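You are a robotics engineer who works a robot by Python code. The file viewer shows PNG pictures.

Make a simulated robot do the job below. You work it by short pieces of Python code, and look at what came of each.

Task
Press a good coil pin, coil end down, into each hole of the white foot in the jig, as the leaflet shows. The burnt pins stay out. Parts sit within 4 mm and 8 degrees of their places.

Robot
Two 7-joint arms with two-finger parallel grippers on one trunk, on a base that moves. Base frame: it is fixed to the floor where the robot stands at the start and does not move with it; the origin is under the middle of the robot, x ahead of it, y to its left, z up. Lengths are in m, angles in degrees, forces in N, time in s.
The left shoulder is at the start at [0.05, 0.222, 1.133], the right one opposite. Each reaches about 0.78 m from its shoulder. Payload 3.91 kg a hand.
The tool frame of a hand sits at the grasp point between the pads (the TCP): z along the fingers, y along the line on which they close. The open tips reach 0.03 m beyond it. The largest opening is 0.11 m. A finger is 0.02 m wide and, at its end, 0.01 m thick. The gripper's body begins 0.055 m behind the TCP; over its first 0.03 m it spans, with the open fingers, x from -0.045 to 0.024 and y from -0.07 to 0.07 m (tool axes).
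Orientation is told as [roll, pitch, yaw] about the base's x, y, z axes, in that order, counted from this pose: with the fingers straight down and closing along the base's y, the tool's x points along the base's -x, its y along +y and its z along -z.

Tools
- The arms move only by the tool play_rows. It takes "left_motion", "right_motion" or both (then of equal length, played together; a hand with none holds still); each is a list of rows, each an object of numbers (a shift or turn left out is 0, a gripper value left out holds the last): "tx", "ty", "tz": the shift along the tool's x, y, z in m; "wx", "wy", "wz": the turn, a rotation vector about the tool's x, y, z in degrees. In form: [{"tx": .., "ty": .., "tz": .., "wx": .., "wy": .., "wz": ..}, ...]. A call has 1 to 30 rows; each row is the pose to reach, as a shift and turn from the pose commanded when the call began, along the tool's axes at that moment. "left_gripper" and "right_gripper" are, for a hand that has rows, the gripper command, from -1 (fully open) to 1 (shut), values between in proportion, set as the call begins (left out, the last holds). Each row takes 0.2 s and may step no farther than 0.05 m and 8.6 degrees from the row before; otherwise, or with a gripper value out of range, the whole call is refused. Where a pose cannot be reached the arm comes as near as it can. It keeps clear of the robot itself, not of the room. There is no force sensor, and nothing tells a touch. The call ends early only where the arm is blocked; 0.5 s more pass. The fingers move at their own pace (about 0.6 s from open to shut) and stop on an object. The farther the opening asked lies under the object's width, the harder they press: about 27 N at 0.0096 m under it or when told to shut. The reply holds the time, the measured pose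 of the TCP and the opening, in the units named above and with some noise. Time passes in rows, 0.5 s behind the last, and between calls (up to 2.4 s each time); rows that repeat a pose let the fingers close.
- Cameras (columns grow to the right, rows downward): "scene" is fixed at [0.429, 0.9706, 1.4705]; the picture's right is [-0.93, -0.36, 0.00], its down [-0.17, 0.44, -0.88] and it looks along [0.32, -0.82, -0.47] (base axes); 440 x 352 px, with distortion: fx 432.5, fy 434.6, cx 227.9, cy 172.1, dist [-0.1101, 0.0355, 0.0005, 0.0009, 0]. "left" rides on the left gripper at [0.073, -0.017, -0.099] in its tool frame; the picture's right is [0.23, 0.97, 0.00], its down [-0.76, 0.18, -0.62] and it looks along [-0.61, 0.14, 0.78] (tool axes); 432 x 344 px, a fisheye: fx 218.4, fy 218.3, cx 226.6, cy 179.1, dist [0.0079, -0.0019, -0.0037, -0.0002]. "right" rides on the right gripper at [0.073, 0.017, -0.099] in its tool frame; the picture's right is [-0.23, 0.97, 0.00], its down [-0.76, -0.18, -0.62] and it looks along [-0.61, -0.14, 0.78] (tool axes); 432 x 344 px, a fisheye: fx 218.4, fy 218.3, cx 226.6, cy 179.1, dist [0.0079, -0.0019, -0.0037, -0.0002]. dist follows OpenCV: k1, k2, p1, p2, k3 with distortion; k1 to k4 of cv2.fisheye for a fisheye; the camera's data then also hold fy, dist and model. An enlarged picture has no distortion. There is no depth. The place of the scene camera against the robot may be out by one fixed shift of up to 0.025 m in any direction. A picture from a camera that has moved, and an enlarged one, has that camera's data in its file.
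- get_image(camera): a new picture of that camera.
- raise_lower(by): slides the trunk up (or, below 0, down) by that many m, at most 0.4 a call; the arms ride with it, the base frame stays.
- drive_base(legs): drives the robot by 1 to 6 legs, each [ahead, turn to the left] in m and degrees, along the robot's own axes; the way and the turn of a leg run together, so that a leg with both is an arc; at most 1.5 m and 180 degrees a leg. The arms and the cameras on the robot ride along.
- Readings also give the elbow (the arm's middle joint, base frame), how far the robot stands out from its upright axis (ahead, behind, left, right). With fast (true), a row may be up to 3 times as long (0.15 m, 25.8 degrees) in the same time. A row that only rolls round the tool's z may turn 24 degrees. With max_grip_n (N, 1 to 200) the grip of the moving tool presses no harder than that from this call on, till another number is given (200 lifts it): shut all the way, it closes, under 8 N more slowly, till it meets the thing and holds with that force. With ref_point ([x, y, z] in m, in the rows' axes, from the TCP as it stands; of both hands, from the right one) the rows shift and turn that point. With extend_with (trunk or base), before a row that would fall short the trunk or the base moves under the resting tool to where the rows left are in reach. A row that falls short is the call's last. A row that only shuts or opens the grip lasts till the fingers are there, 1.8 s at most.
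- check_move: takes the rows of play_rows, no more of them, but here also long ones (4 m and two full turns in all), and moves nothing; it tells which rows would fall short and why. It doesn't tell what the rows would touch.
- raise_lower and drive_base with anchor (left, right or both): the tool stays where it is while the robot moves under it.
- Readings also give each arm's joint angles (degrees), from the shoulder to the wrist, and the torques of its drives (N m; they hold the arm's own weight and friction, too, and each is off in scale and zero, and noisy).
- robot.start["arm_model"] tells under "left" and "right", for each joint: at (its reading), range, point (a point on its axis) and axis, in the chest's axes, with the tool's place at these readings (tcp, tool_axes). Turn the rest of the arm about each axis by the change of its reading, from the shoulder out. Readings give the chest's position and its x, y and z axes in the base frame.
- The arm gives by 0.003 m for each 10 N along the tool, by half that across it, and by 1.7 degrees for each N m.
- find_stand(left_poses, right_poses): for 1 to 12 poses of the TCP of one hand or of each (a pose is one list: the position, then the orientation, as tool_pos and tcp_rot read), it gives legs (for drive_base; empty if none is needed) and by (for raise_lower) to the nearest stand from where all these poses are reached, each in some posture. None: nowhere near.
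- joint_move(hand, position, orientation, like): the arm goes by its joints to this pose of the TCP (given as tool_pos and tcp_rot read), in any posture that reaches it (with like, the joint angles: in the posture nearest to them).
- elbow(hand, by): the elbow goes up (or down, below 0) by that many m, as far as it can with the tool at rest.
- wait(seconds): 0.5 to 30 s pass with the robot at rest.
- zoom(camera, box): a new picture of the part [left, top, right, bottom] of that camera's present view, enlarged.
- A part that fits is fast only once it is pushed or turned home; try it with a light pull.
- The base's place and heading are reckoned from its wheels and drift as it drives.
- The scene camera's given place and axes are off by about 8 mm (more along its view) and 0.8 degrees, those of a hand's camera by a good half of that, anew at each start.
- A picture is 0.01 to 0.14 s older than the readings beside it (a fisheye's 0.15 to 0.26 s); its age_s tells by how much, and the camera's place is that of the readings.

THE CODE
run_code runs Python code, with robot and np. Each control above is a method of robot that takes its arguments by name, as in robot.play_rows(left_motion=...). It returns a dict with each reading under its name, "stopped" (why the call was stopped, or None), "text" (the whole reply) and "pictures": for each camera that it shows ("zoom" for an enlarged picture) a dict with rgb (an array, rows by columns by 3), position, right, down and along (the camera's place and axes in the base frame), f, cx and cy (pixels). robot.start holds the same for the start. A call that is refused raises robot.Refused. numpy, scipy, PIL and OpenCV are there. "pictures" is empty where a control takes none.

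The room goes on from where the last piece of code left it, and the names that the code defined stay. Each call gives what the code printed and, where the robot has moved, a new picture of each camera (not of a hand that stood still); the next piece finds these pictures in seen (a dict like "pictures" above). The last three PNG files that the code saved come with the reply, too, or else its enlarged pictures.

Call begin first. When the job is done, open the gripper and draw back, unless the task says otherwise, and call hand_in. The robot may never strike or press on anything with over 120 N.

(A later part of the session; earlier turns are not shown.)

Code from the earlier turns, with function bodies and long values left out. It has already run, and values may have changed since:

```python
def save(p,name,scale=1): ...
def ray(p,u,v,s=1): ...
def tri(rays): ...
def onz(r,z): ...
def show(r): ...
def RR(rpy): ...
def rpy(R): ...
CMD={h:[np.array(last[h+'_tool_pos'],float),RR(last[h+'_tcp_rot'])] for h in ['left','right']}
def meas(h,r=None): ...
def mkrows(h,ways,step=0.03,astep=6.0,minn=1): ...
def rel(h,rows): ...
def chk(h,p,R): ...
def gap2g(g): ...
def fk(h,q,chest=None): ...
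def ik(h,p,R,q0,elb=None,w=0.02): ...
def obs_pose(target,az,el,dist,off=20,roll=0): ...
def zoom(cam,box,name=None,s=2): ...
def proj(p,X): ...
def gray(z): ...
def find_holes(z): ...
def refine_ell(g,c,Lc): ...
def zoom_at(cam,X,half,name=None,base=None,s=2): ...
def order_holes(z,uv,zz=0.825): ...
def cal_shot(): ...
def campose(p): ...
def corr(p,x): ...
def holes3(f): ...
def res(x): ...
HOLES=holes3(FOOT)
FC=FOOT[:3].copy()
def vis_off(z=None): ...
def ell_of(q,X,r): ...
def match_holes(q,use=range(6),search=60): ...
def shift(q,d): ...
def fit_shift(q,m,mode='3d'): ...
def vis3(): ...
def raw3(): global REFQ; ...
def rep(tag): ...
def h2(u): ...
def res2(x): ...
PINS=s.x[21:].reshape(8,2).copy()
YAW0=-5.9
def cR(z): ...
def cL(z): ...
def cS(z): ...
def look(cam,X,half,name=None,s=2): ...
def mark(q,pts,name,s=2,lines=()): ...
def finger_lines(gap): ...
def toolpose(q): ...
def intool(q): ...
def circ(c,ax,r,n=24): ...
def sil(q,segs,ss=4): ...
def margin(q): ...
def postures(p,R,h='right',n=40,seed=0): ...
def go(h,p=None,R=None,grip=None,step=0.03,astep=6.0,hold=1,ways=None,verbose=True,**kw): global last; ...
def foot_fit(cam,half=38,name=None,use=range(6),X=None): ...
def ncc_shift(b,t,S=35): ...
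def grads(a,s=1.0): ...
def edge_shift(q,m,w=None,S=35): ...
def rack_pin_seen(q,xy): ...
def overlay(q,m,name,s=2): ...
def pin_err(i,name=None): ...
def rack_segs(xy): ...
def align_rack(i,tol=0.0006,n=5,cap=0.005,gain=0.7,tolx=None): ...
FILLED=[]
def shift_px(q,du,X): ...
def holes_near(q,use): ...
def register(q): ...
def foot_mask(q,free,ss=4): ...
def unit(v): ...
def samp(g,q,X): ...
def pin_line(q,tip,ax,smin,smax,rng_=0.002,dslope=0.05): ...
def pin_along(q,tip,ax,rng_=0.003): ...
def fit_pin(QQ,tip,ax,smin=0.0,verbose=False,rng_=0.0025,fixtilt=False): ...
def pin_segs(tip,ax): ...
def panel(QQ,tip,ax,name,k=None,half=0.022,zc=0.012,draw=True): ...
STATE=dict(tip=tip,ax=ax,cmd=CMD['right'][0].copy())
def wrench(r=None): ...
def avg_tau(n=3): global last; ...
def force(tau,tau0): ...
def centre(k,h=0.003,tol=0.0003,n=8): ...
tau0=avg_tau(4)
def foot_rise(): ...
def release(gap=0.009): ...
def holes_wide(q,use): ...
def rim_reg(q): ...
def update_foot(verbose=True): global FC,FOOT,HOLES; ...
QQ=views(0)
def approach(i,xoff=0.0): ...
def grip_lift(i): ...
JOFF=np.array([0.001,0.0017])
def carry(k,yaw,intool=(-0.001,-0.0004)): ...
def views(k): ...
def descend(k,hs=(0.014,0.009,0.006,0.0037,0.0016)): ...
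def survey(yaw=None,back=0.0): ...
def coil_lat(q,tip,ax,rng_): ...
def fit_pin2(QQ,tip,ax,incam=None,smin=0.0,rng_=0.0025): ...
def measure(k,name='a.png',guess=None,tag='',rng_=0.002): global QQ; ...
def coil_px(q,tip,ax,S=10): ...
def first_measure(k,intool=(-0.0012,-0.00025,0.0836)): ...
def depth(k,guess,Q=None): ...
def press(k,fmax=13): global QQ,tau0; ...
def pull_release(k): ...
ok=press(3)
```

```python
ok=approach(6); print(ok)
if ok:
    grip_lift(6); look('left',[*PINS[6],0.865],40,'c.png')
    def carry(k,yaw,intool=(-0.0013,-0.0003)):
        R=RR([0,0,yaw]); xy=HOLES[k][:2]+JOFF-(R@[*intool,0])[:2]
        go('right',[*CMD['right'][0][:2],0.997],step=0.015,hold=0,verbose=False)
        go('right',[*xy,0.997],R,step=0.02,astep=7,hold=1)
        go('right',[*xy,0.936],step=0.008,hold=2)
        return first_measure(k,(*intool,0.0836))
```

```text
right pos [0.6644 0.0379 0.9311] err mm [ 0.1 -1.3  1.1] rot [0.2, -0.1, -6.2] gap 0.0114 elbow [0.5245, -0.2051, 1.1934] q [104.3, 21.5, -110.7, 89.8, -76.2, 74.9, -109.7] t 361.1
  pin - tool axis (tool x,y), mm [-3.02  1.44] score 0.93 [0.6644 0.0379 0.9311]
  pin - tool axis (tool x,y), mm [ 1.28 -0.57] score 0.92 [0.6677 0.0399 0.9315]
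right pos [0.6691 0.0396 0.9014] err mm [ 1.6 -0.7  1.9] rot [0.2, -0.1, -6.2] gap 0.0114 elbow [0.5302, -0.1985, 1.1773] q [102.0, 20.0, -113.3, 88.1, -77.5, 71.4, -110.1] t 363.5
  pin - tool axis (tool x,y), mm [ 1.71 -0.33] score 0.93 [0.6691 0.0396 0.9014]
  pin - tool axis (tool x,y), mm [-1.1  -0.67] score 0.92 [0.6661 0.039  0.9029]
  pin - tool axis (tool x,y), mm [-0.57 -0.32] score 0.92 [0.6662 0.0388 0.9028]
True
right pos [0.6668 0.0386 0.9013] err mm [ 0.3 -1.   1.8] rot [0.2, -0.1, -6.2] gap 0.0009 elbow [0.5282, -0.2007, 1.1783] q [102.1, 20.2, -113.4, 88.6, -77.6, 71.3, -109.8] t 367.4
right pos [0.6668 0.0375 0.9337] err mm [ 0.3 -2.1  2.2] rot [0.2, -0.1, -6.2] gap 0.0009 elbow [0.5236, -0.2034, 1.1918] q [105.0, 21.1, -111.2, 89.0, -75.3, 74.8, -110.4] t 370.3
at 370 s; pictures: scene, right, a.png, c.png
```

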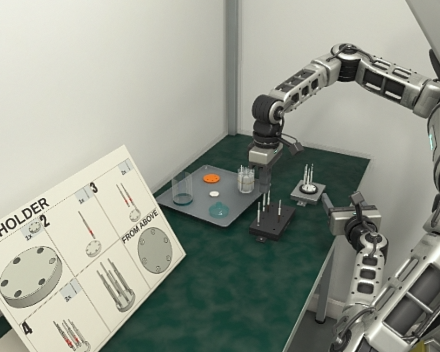

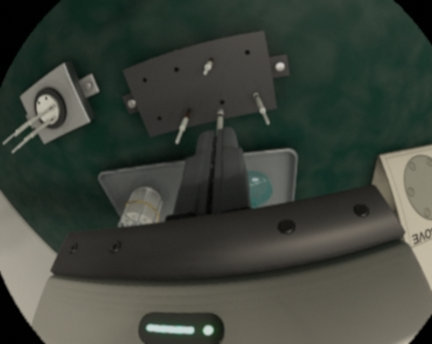

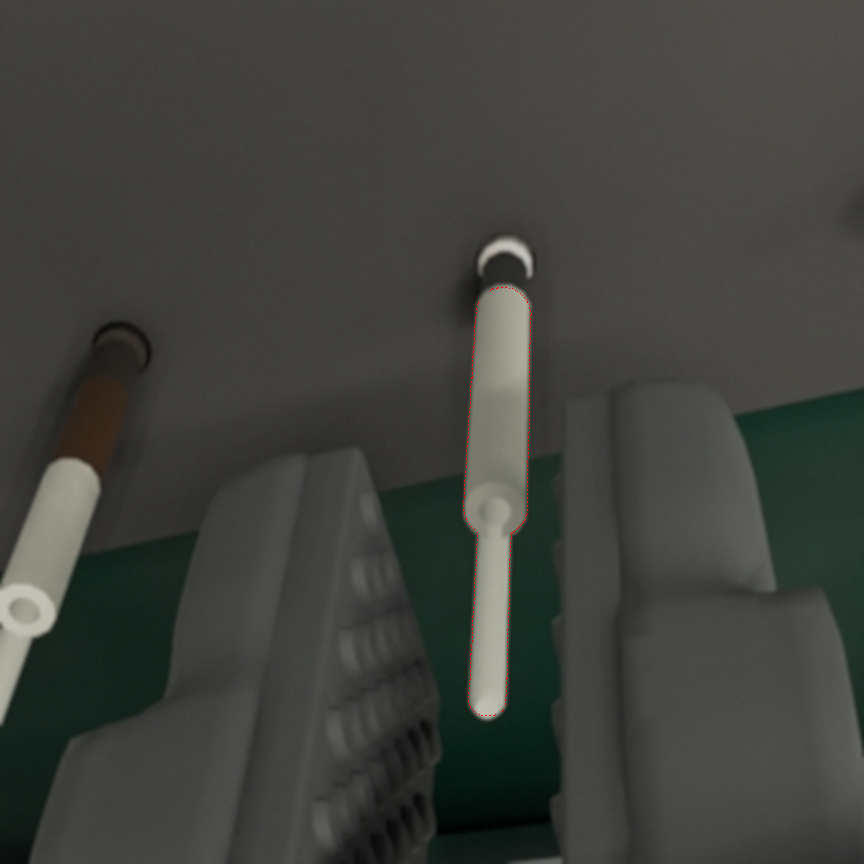

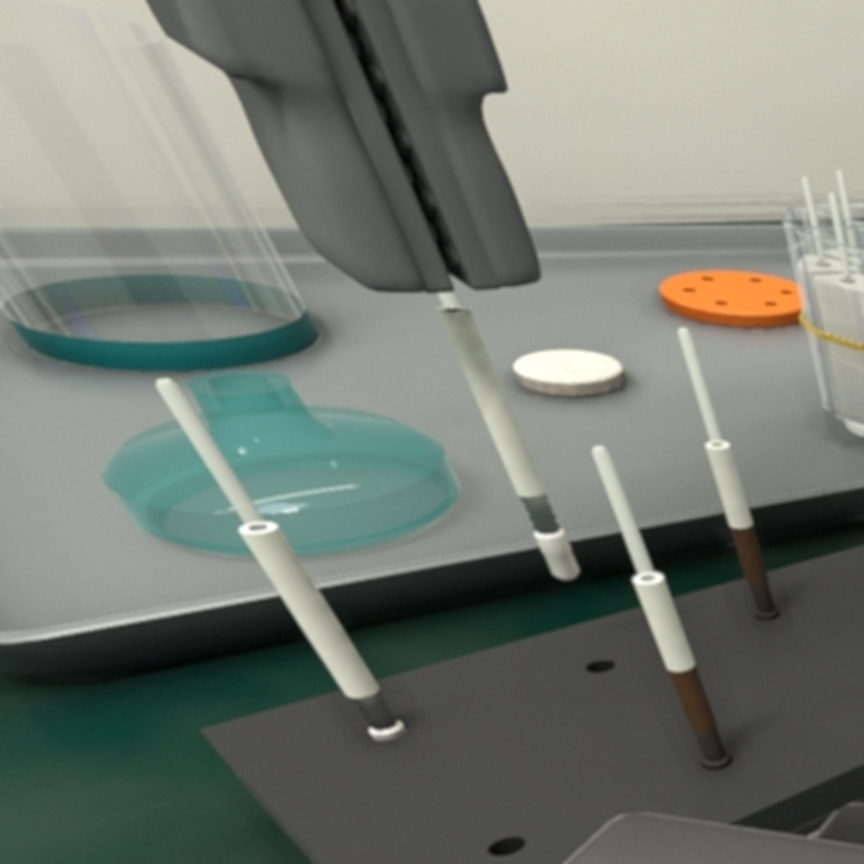

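```python
carry(4,12)
save(QQ['right'],'b.png',2); look('left',FC+[0,0,0.045],35,'c.png')
```

```text
right pos [ 0.5683 -0.1521  0.998 ] err mm [-0.  -1.8  1. ] rot [0.2, 0.0, 11.9] gap 0.0009 elbow [0.3846, -0.3708, 1.1909] q [117.4, 63.8, -110.0, 120.0, -77.3, 88.1, -137.8] t 374.3
right pos [ 0.5699 -0.1506  0.9369] err mm [ 1.6 -0.3  0.9] rot [0.1, 0.1, 11.7] gap 0.0009 elbow [0.3918, -0.3742, 1.1753] q [110.7, 63.5, -115.0, 120.9, -85.2, 79.9, -136.6] t 376.4
in tool by coil [-0.37 -0.23 83.98] score 0.72
 tip-hole mm [-1.49 -0.42 23.97] tilt [ 0.09 -0.2 ] {'r-lat': 0.01, 'r-al': 0.05, 'l-lat': -0.13, 'l-al': -0.28, 's-lat': -0.23, 's-al': 0.05} intool [-0.7 -0.3 84.9] cmd [ 568.3 -150.3  936. ] holes [2, 2, 2]
at 376 s; pictures: scene, right, a.png, b.png, c.png
```

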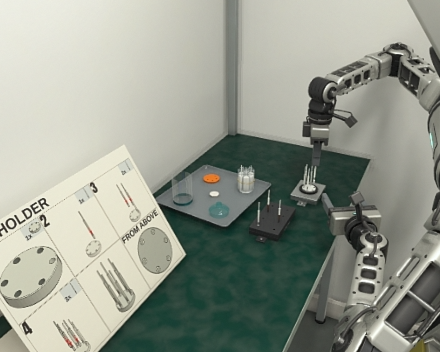

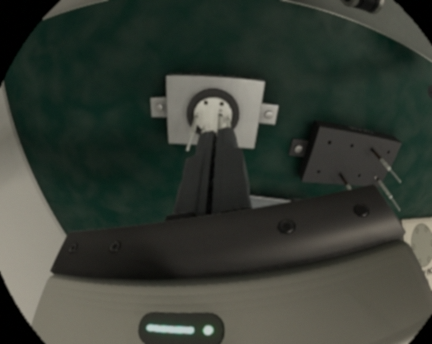

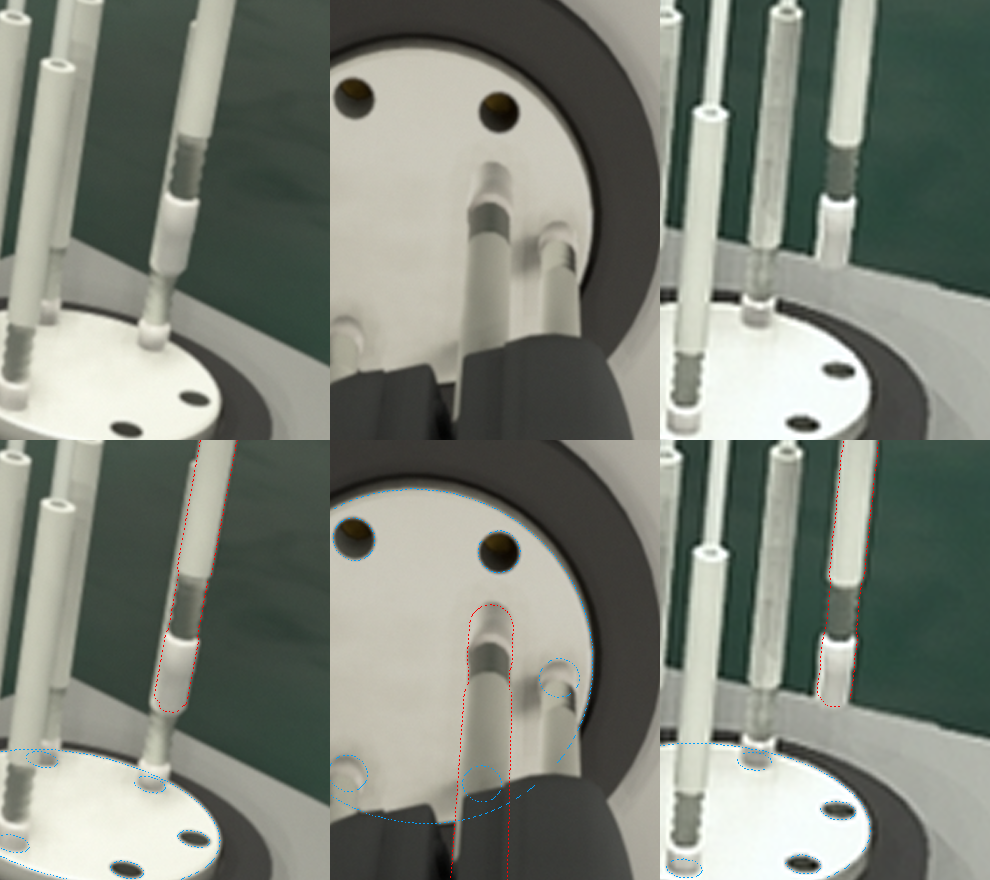

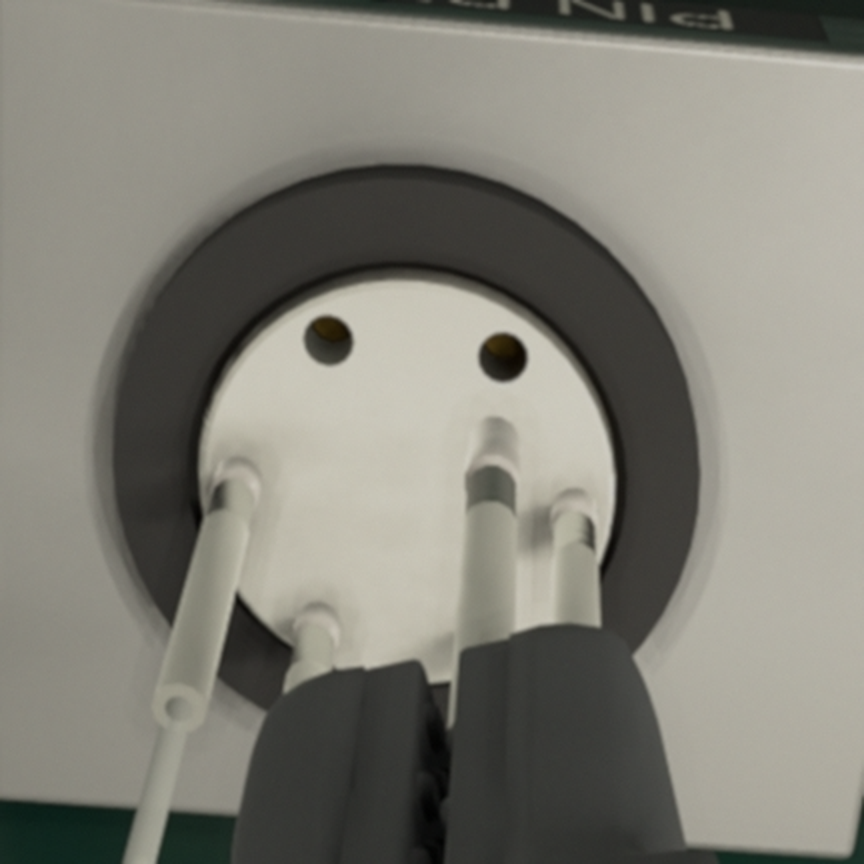

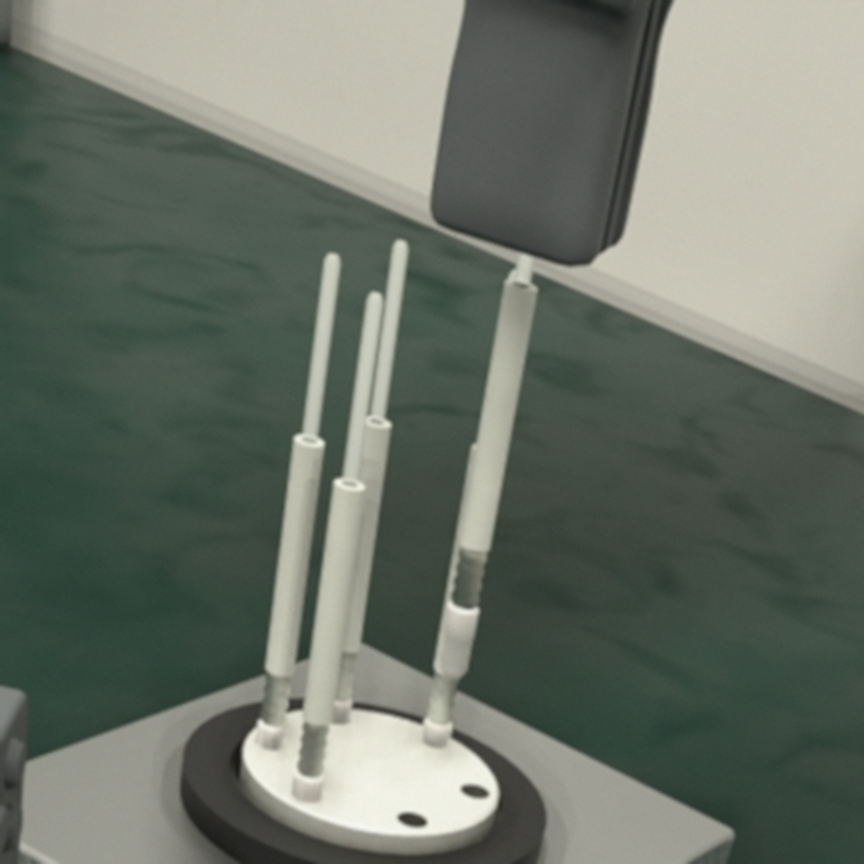

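```python
ok=descend(4,(0.019,0.014,0.009,0.006,0.0037,0.0016)); print(ok)
look('left',FC+[0,0,0.045],35,'b.png')
```

```text
tip-hole mm [ 0.37  0.24 19.36] tilt [-0.   -0.31] {'r-lat': 0.01, 'r-al': 0.03, 'l-lat': -0.19, 'l-al': -0.34, 's-lat': -0.04, 's-al': 0.07} intool [-0.8 -0.4 85.1] cmd [ 569.8 -149.9  931. ] holes [2, 2, 2]
 tip-hole mm [ 0.63 -0.71 13.57] tilt [ 0.05 -0.2 ] {'r-lat': 0.01, 'r-al': 0.04, 'l-lat': -0.25, 'l-al': -0.27, 's-lat': -0.08, 's-al': 0.05} intool [-0.5 -0.3 84.2] cmd [ 569.6 -150.   925.7] holes [2, 2, 2]
 tip-hole mm [ 0.28 -0.12  9.22] tilt [ 0.18 -0.2 ] {'r-lat': 0.01, 'r-al': 0.0, 'l-lat': -0.2, 'l-al': -0.09, 's-lat': 0.15, 's-al': 0.09} intool [-0.1 -0.1 83.1] cmd [ 569.4 -149.8  921.1] holes [1, 2, 1]
 tip-hole mm [0.3  0.08 6.82] tilt [ 0.17 -0.25] {'r-lat': 0.01, 'r-al': 0.0, 'l-lat': -0.2, 'l-al': -0.27, 's-lat': 0.12, 's-al': 0.22} intool [-0.2 -0.2 83.4] cmd [ 569.3 -149.8  917.9] holes [1, 2, 1]
 tip-hole mm [-0.51 -0.12  3.5 ] tilt [ 0.18 -0.26] {'r-lat': -0.0, 'r-al': -0.04, 'l-lat': 0.1, 'l-al': -0.03, 's-lat': 0.32, 's-al': 0.15} intool [-0.6 -0.3 84.8] cmd [ 569.1 -149.8  914.8] holes [1, 2, 1]
 tip-hole mm [-0.29 -0.21  1.56] tilt [ 0.16 -0.18] {'r-lat': 0.01, 'r-al': 0.08, 'l-lat': -0.39, 'l-al': -0.16, 's-lat': -0.52, 's-al': 0.02} intool [-0.5 -0.3 84.2] cmd [ 569.2 -149.6  912.9] holes [1, 1, 1]
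True
at 382 s; pictures: scene, right, a.png, b.png
```

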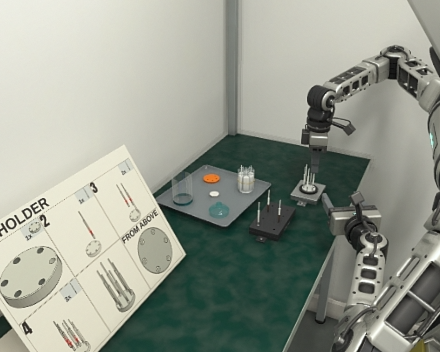

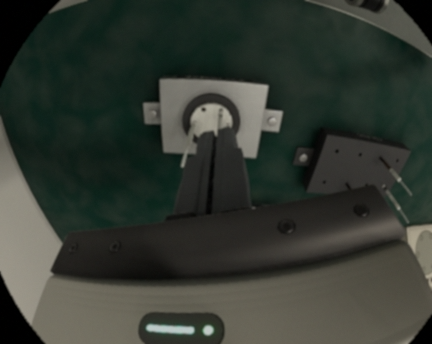

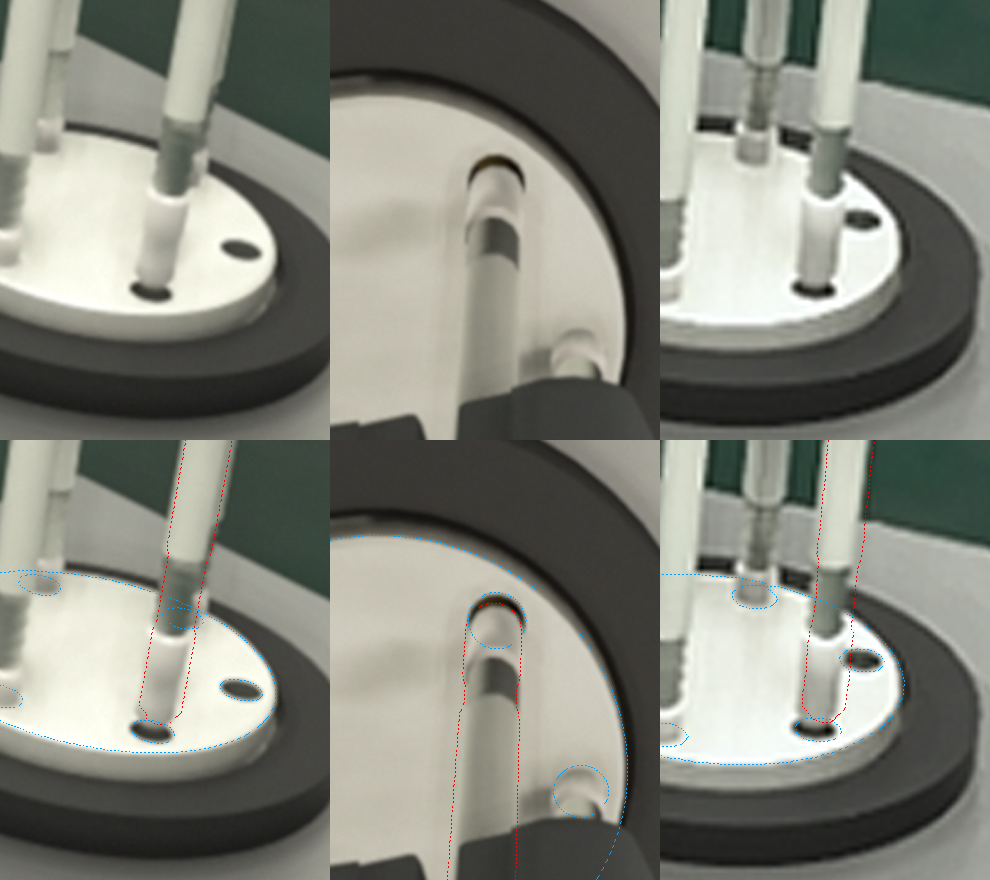

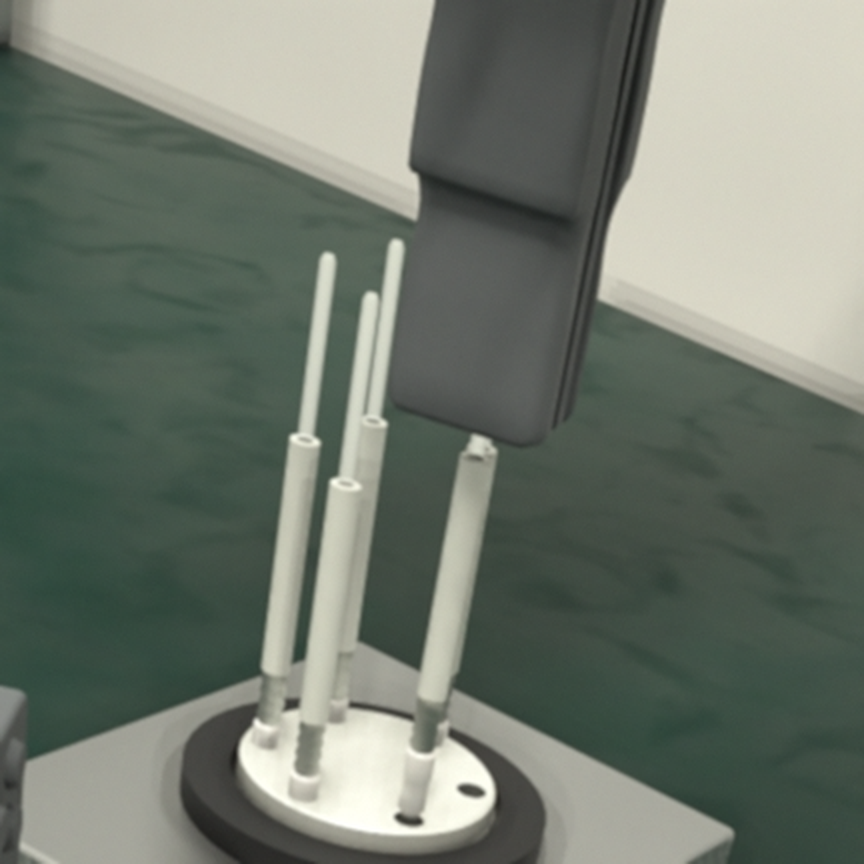

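```python
ok=press(4); print(ok)
look('left',FC+[0,0,0.035],35,'b.png')
```

```text
depth [0.21 0.01] F [-0.1  0.4 -2.4] give mm 0.6
  depth [-0.39 -0.49] F [-0.4  0.2 -3.4] give mm 1.5
  depth [-0.99 -1.14] F [-0.2  0.4 -4.2] give mm 2.4
  depth [-1.92 -2.02] F [-0.1  0.6 -5.8] give mm 3.0
  depth [-3.72 -3.82] F [-0.5  0.4 -4.8] give mm 2.7
  depth [-5.17 -5.42] F [-0.4  0.6 -4.8] give mm 2.6
  depth [-5.8  -5.95] F [-0.   0.9 -6.5] give mm 3.6
  depth [-6.1  -6.25] F [  0.8   1.5 -11.1] give mm 4.8
  depth [-6.1  -6.25] F [  1.4   1.2 -13.4] give mm 6.3
  eased [-6.07 -6.22] [-0.4  0.1 -4.3]
True
at 403 s; pictures: scene, right, left, a.png, b.png
```

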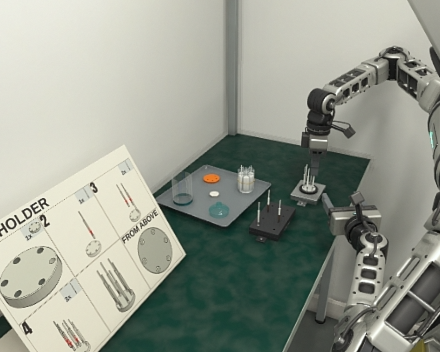

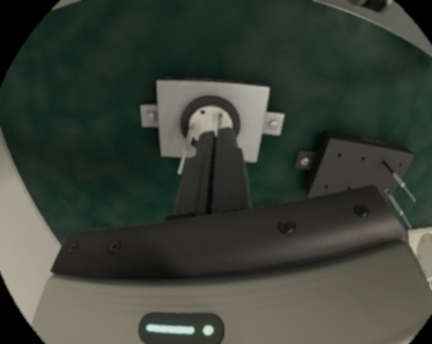

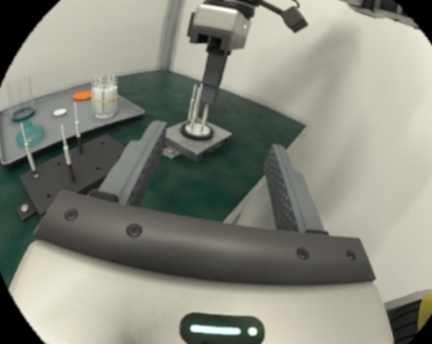

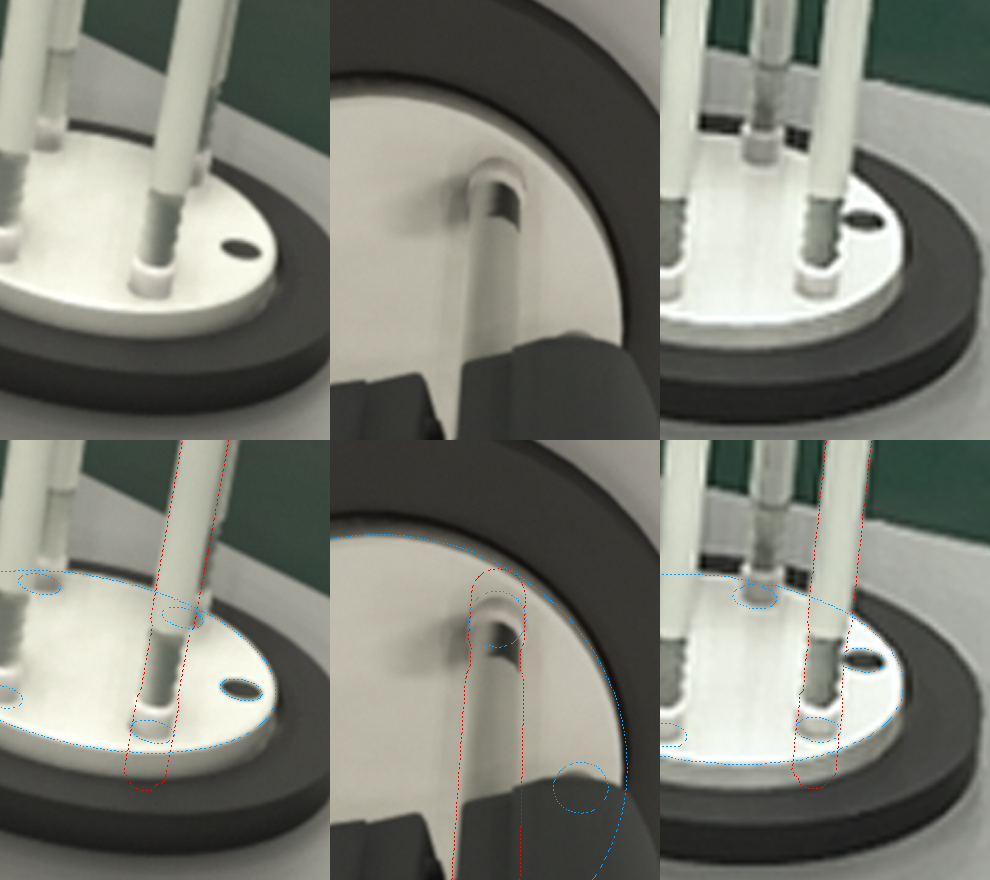

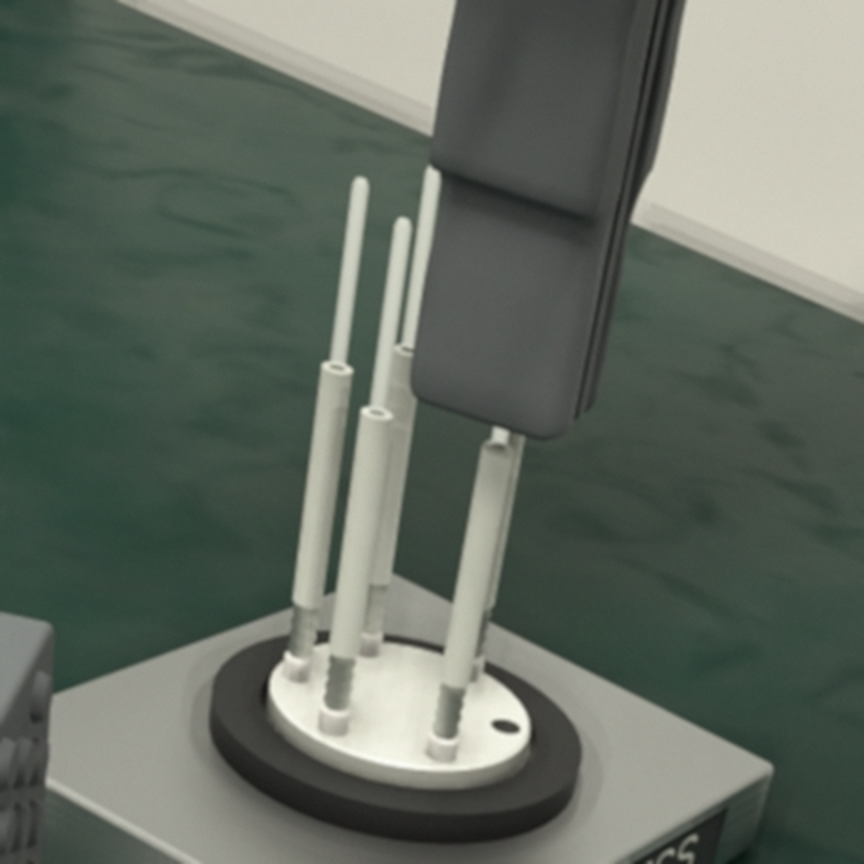

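```python
pull_release(4); Q=survey(YAW0,-0.01)
```

```text
pull: depth [-5.9 -5.9] foot rise mm 1.94
  down: depth [-5.95 -6.05] foot rise mm 0.09
right pos [ 0.5694 -0.1507  0.9363] err mm [ 0.2 -1.1  0.1] rot [-0.1, -0.1, 11.8] gap 0.0076 elbow [0.3917, -0.3733, 1.1779] q [113.0, 62.8, -117.3, 121.0, -84.6, 79.0, -136.5] t 410.2
   right [5] dyaw -0.97 rim score 0.77
   left [5] dyaw -0.14 rim score 0.69
  foot [ 0.5812 -0.1609  0.8289] yaw -6.53
[([5], array([ 0.1 , -0.26]), np.float64(0.0), np.float64(0.73)), ([5], array([0.79, 0.27]), np.float64(0.0), np.float64(0.78)), ([], None, None, np.float64(0.72))]
  pin 0 [-0.53 -0.07 -9.78] tilt [ 0.69 -0.2 ] [0.44, 0.64, 0.8]
  pin 1 [-0.45 -0.32 -6.01] tilt [0.91 0.15] [0.5, 0.9, 0.6]
  pin 2 [-0.17 -0.43 -5.98] tilt [0.62 0.35] [0.9, 0.94, 0.51]
  pin 3 [ 0.43 -0.8  -5.95] tilt [0.   1.63] [0.54, 0.57, 0.72]
  pin 4 [ 0.25 -0.07 -6.19] tilt [ 0.19 -0.82] [0.55, 0.41, 0.77]
at 412 s; pictures: scene, right, b.png, c.png
```

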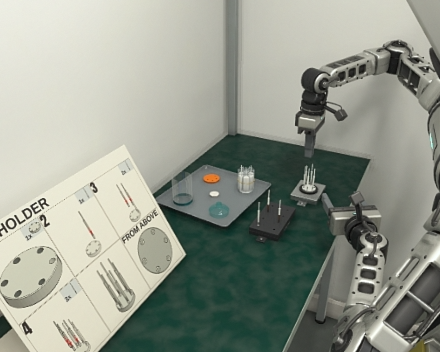

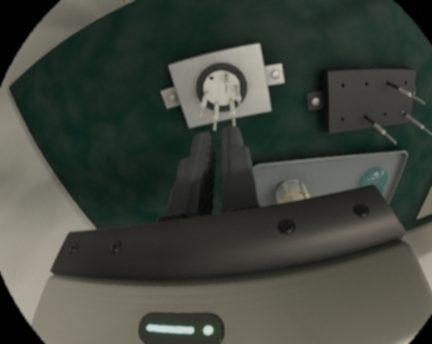

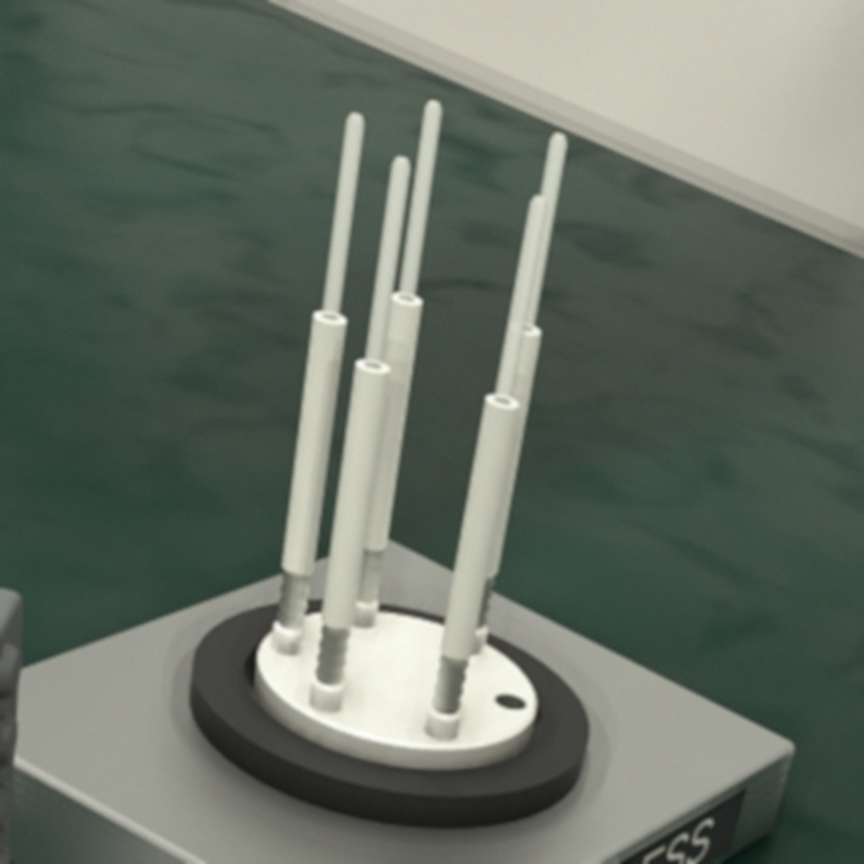

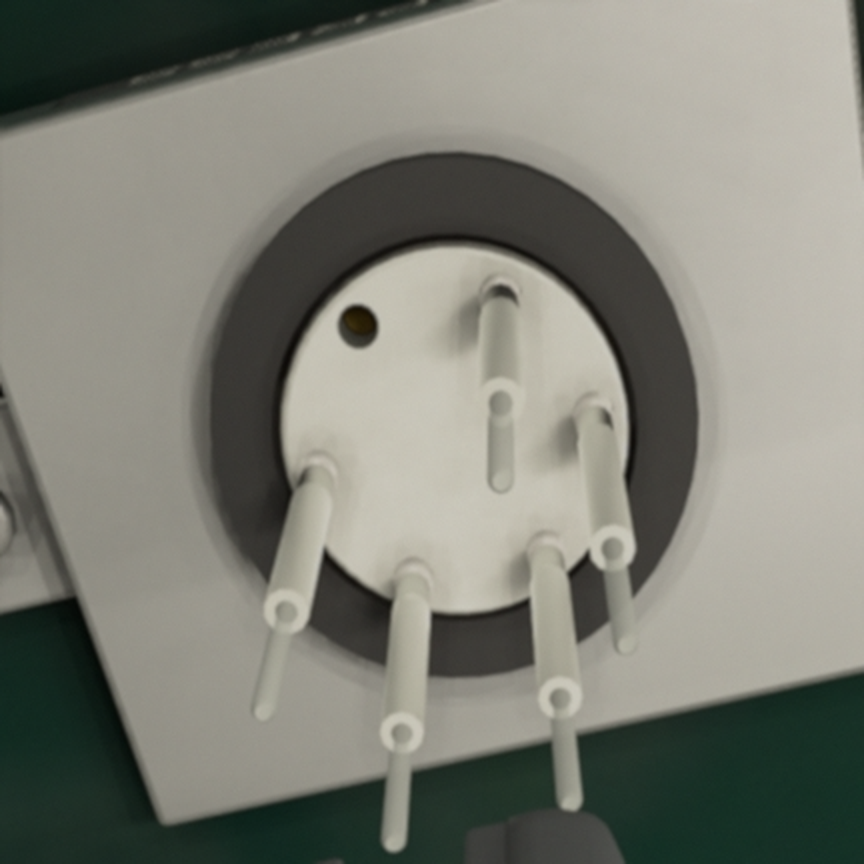

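```python
Lt={0:(558,141),1:(433,108),2:(355,121),3:(401,164),4:(537,204)}; Rt={0:(263,711),1:(394,843),2:(571,801),3:(626,645),4:(501,480)}
Ls={1:(407,298),2:(330,316),3:(372,366),4:(502,401)}; Rs={0:(286,609),1:(402,732),2:(560,696),3:(612,547),4:(500,402)}
TOP={}
for k in range(5):
    X,e=tri([ray(Q['left'],*Lt[k],2),ray(Q['right'],*Rt[k],2)]); TOP[k]=X; s_=''
    if k in Ls: s_=((tri([ray(Q['left'],*Ls[k],2),ray(Q['right'],*Rs[k],2)])[0]-HOLES[k])*1000).round(2)
    print(k,'top-hole',((X-HOLES[k])*1000).round(2),'res',round(e[0]*1000,2),'shoulder',s_)
Rb={0:(318,468),1:(415,576),2:(546,549),3:(593,408),4:(501,293),5:(358,326)}
B=np.array([onz(ray(Q['right'],*Rb[k],2),FC[2]+(0.002 if k<5 else 0)) for k in range(6)]); print(((B-HOLES)*1000).round(2)[:,:2])
for yaw in (23.5,-66.5):
    R=RR([0,0,yaw]); print(yaw,{k:(R.T@(TOP[k]-HOLES[5])*1000)[:2].round(1) for k in (0,4)})
overlay(Q['right'],foot_mask(Q['right'],range(6)),'a.png')
```

```text
0 top-hole [-0.17  0.26 69.46] res 0.3 shoulder 
1 top-hole [ 0.22  0.19 69.4 ] res 0.25 shoulder [-0.12  0.11 45.84]
2 top-hole [-0.27  0.6  69.42] res 0.31 shoulder [-0.3   0.3  45.88]
3 top-hole [ 0.63 -0.34 69.51] res 0.31 shoulder [ 0.44 -0.27 45.68]
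4 top-hole [-0.48  0.32 69.32] res 0.43 shoulder [-0.37  0.18 45.7 ]
[[-0.87  0.14]
 [-0.59  0.02]
 [-0.45 -0.29]
 [-0.64 -0.12]
 [-0.31  0.22]
 [-0.01  0.03]]
23.5 {0: array([ -7.7, -13.2]), 4: array([-7.5, 14. ])}
-66.5 {0: array([-13.2,   7.7]), 4: array([14. ,  7.5])}
at 412 s; pictures: a.png
```

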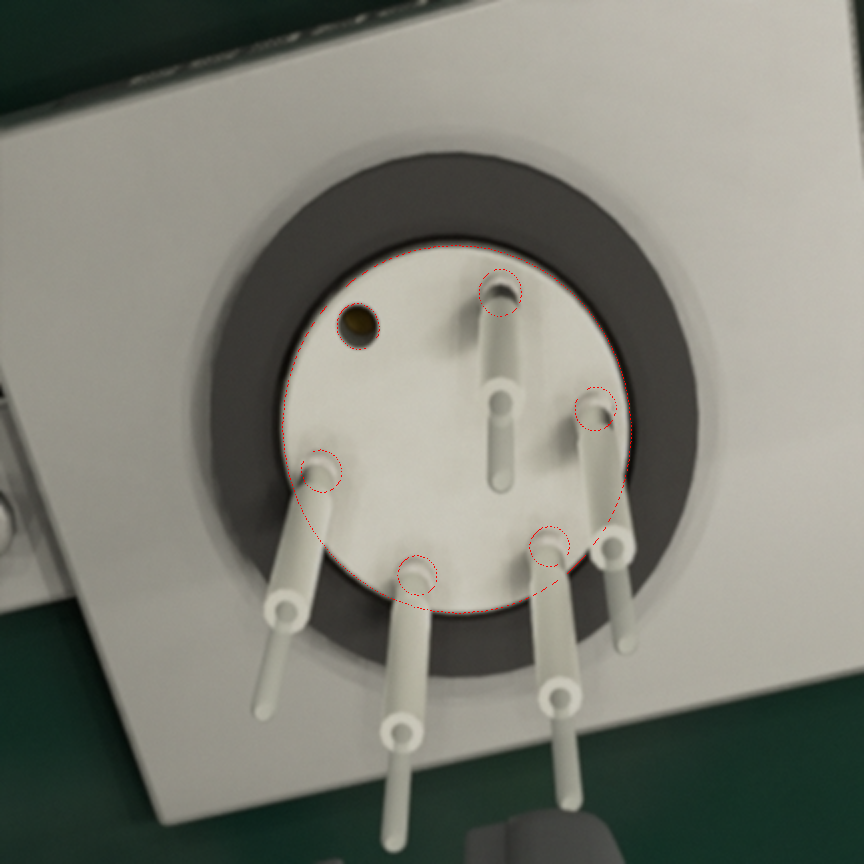

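```python
XOFF=-0.0055
def pin_err(i,name=None):
    q=look('right',[*PINS[i],0.865],40); xy,sc_=rack_pin_seen(q,PINS[i]); p,R=toolpose(q)
    ax=p+R[:,2]*0.015+R[:,0]*XOFF
    if name: overlay(q,sil(q,rack_segs(xy)),name)
    return xy-ax[:2],sc_
ROFF=np.array([0.0025,0.0036])-(RR([0,0,YAW0])@[XOFF,0,0])[:2]
ok=approach(7); print(ok)
look('scene',[*PINS[7],0.865],37,'b.png')
if ok:
    grip_lift(7); look('right',[*PINS[7],0.865],30,'c.png')
```

```text
right pos [0.6637 0.0719 0.9323] err mm [-0.1 -1.7  2.3] rot [0.0, 0.1, -5.9] gap 0.0118 elbow [0.5357, -0.1779, 1.1856] q [102.7, 15.7, -108.5, 85.5, -76.2, 76.3, -107.7] t 415.8
  pin - tool axis (tool x,y), mm [-0.33  0.97] score 0.92 [0.6637 0.0719 0.9323]
right pos [0.6643 0.0722 0.9005] err mm [ 0.5 -1.4  1. ] rot [0.0, 0.1, -5.9] gap 0.0118 elbow [0.5375, -0.1741, 1.1702] q [99.6, 15.3, -110.1, 85.2, -78.9, 73.5, -107.3] t 417.7
  pin - tool axis (tool x,y), mm [-0.74  0.47] score 0.82 [0.6643 0.0722 0.9005]
  pin - tool axis (tool x,y), mm [1.15 0.96] score 0.86 [0.6651 0.0725 0.9017]
  pin - tool axis (tool x,y), mm [-0.07 -0.02] score 0.92 [0.6635 0.0734 0.9003]
True
right pos [0.6635 0.0734 0.9002] err mm [-0.1 -1.2  0.7] rot [0.0, 0.1, -5.9] gap 0.0008 elbow [0.5384, -0.1732, 1.1733] q [100.2, 14.8, -111.2, 85.0, -78.1, 72.7, -107.3] t 421.7
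right pos [0.6641 0.0738 0.9328] err mm [ 0.5 -0.8  1.3] rot [0.0, 0.1, -5.9] gap 0.0008 elbow [0.5327, -0.1747, 1.1876] q [103.1, 15.4, -109.0, 85.5, -75.8, 76.1, -107.7] t 424.4
at 424 s; pictures: scene, right, a.png, b.png, c.png
```

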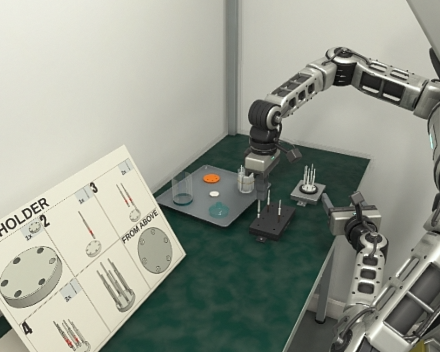

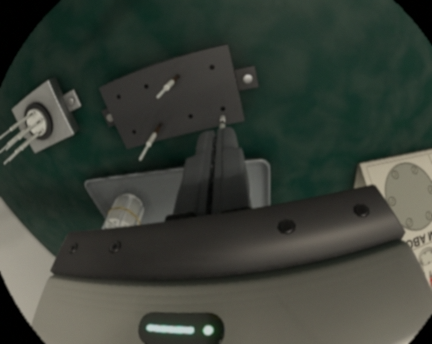

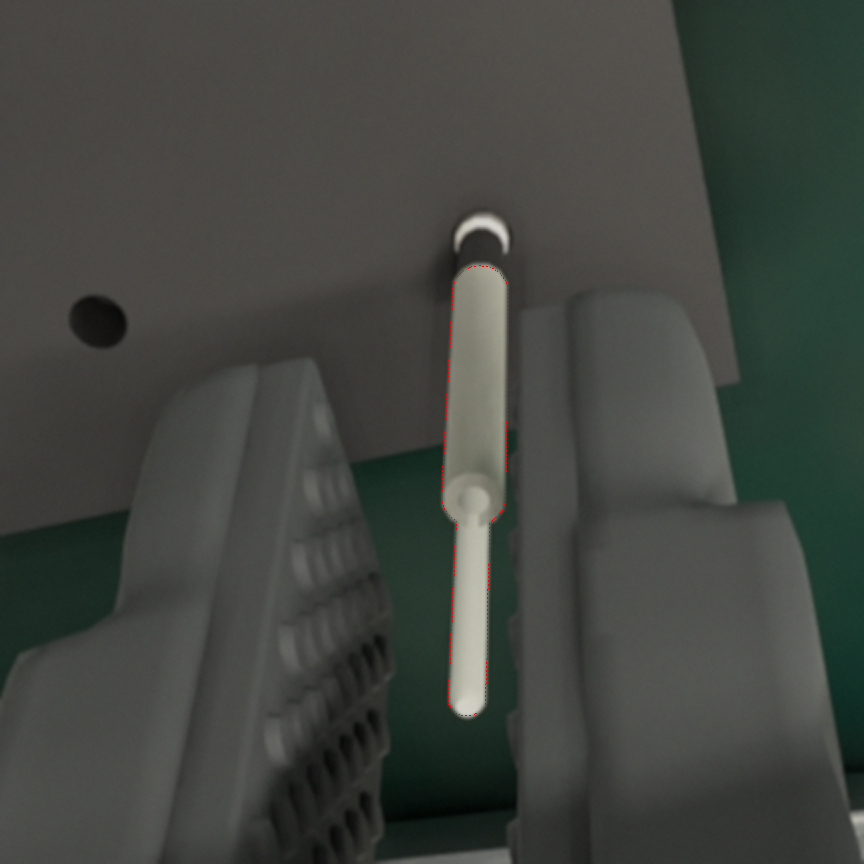

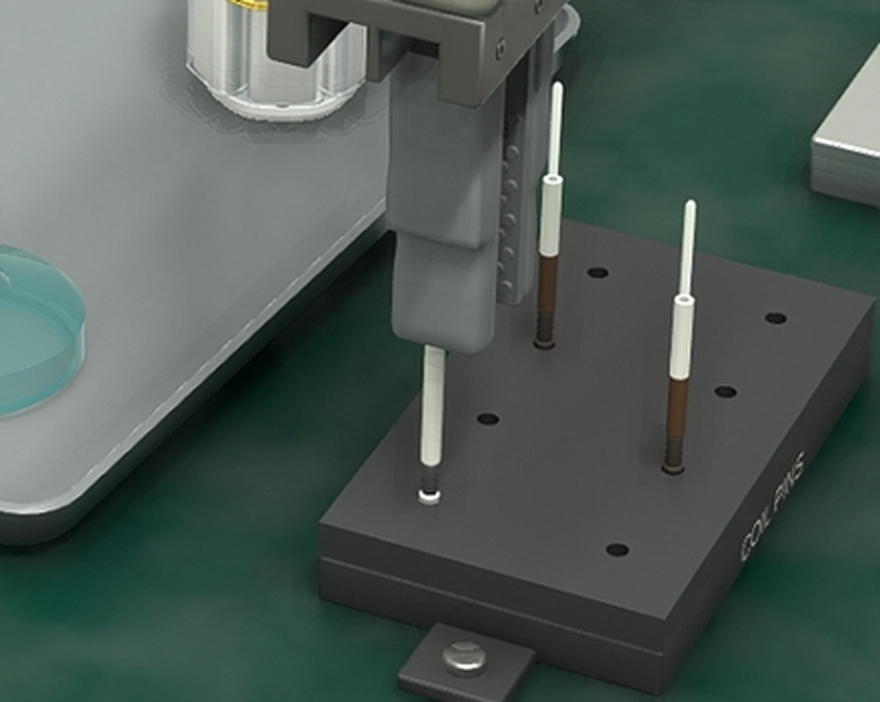

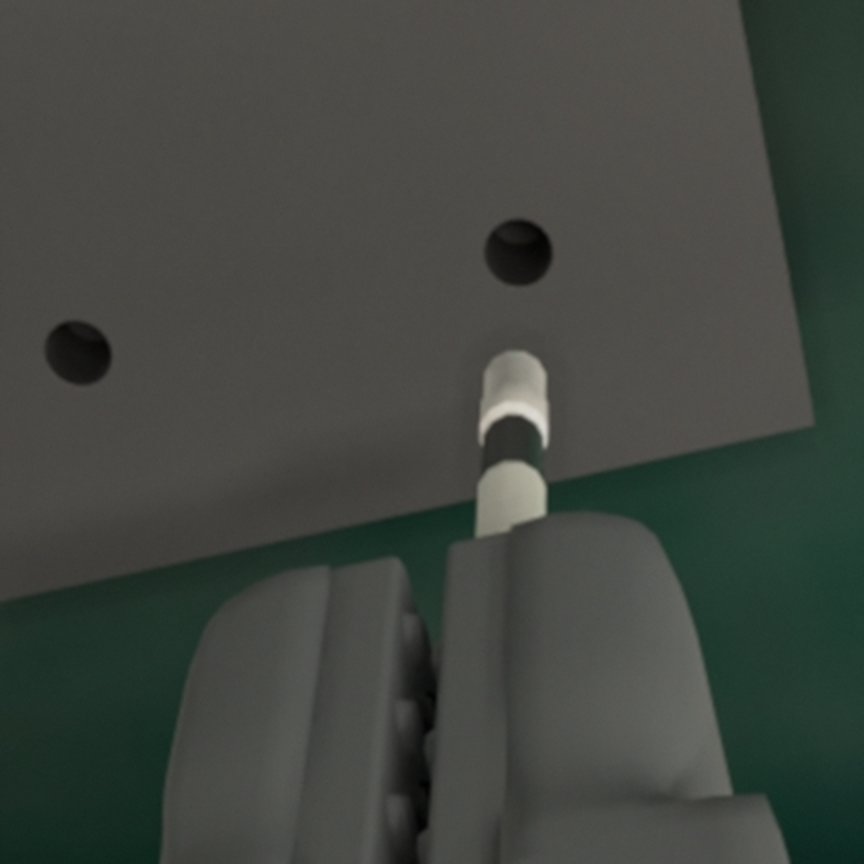

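```python
BIAS={}
def register(q):
    free=[k for k in range(6) if k not in FILLED]; cam='scene' if q['position'][1]>0.6 else ('left' if q['position'][1]>0.05 and q['position'][0]<0.48 else 'right')
    du,sc_=edge_shift(q,foot_mask(q,[]),S=45); q=shift_px(q,du,FC)
    if cam in BIAS: q=shift(q,BIAS[cam])
    m=holes_near(q,free)
    if m:
        r=np.array([m[k]-proj(q,HOLES[k]) for k in m]); q2=shift_px(q,r.mean(0),FC); info=(list(m),r.mean(0).round(2),0)
        if STATE.get('learn'): BIAS[cam]=BIAS.get(cam,0)+(q2['position']-q['position'])*(0.5 if cam in BIAS else 1); q=q2
    else: info=([],None,None)
    q['reg']=info+(round(sc_,2),); return q
STATE['learn']=True
carry(5,23.5,(-0.006,-0.0002))
print([q['reg'] for q in QQ.values()],{k:v*1000 for k,v in BIAS.items()})
save(QQ['right'],'b.png',2); look('left',FC+[0,0,0.045],35,'c.png')
```

```text
right pos [ 0.5635 -0.1692  0.9985] err mm [ 1.2 -1.6  1.5] rot [0.1, 0.1, 23.6] gap 0.0008 elbow [0.3706, -0.3834, 1.1801] q [114.7, 67.8, -106.5, 120.7, -78.8, 90.8, -151.9] t 429.1
right pos [ 0.5634 -0.1686  0.9362] err mm [ 1.1 -1.   0.2] rot [0.1, -0.4, 23.5] gap 0.0008 elbow [0.373, -0.3859, 1.162] q [109.5, 68.1, -112.7, 122.2, -86.4, 82.0, -151.0] t 431.2
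in tool by coil [-6.67 -0.14 83.32] score 0.73
 tip-hole mm [ 0.44 -0.37 24.  ] tilt [-0.18 -0.23] {'r-lat': 0.0, 'r-al': 0.03, 'l-lat': -0.16, 'l-al': -0.39, 's-lat': -0.04, 's-al': 0.07} intool [-6.8 -0.2 83.5] cmd [ 562.3 -167.6  936. ] holes [1, 1, 0]
[([5], array([-0.05, -0.06]), 0, np.float64(0.63)), ([5], array([-0.01, -0.01]), 0, np.float64(0.7)), ([], None, None, np.float64(0.7))] {'left': array([-0.0402,  0.0108, -0.0566]), 'right': array([ 0.0231, -0.3084, -0.0181])}
at 431 s; pictures: scene, right, a.png, b.png, c.png
```

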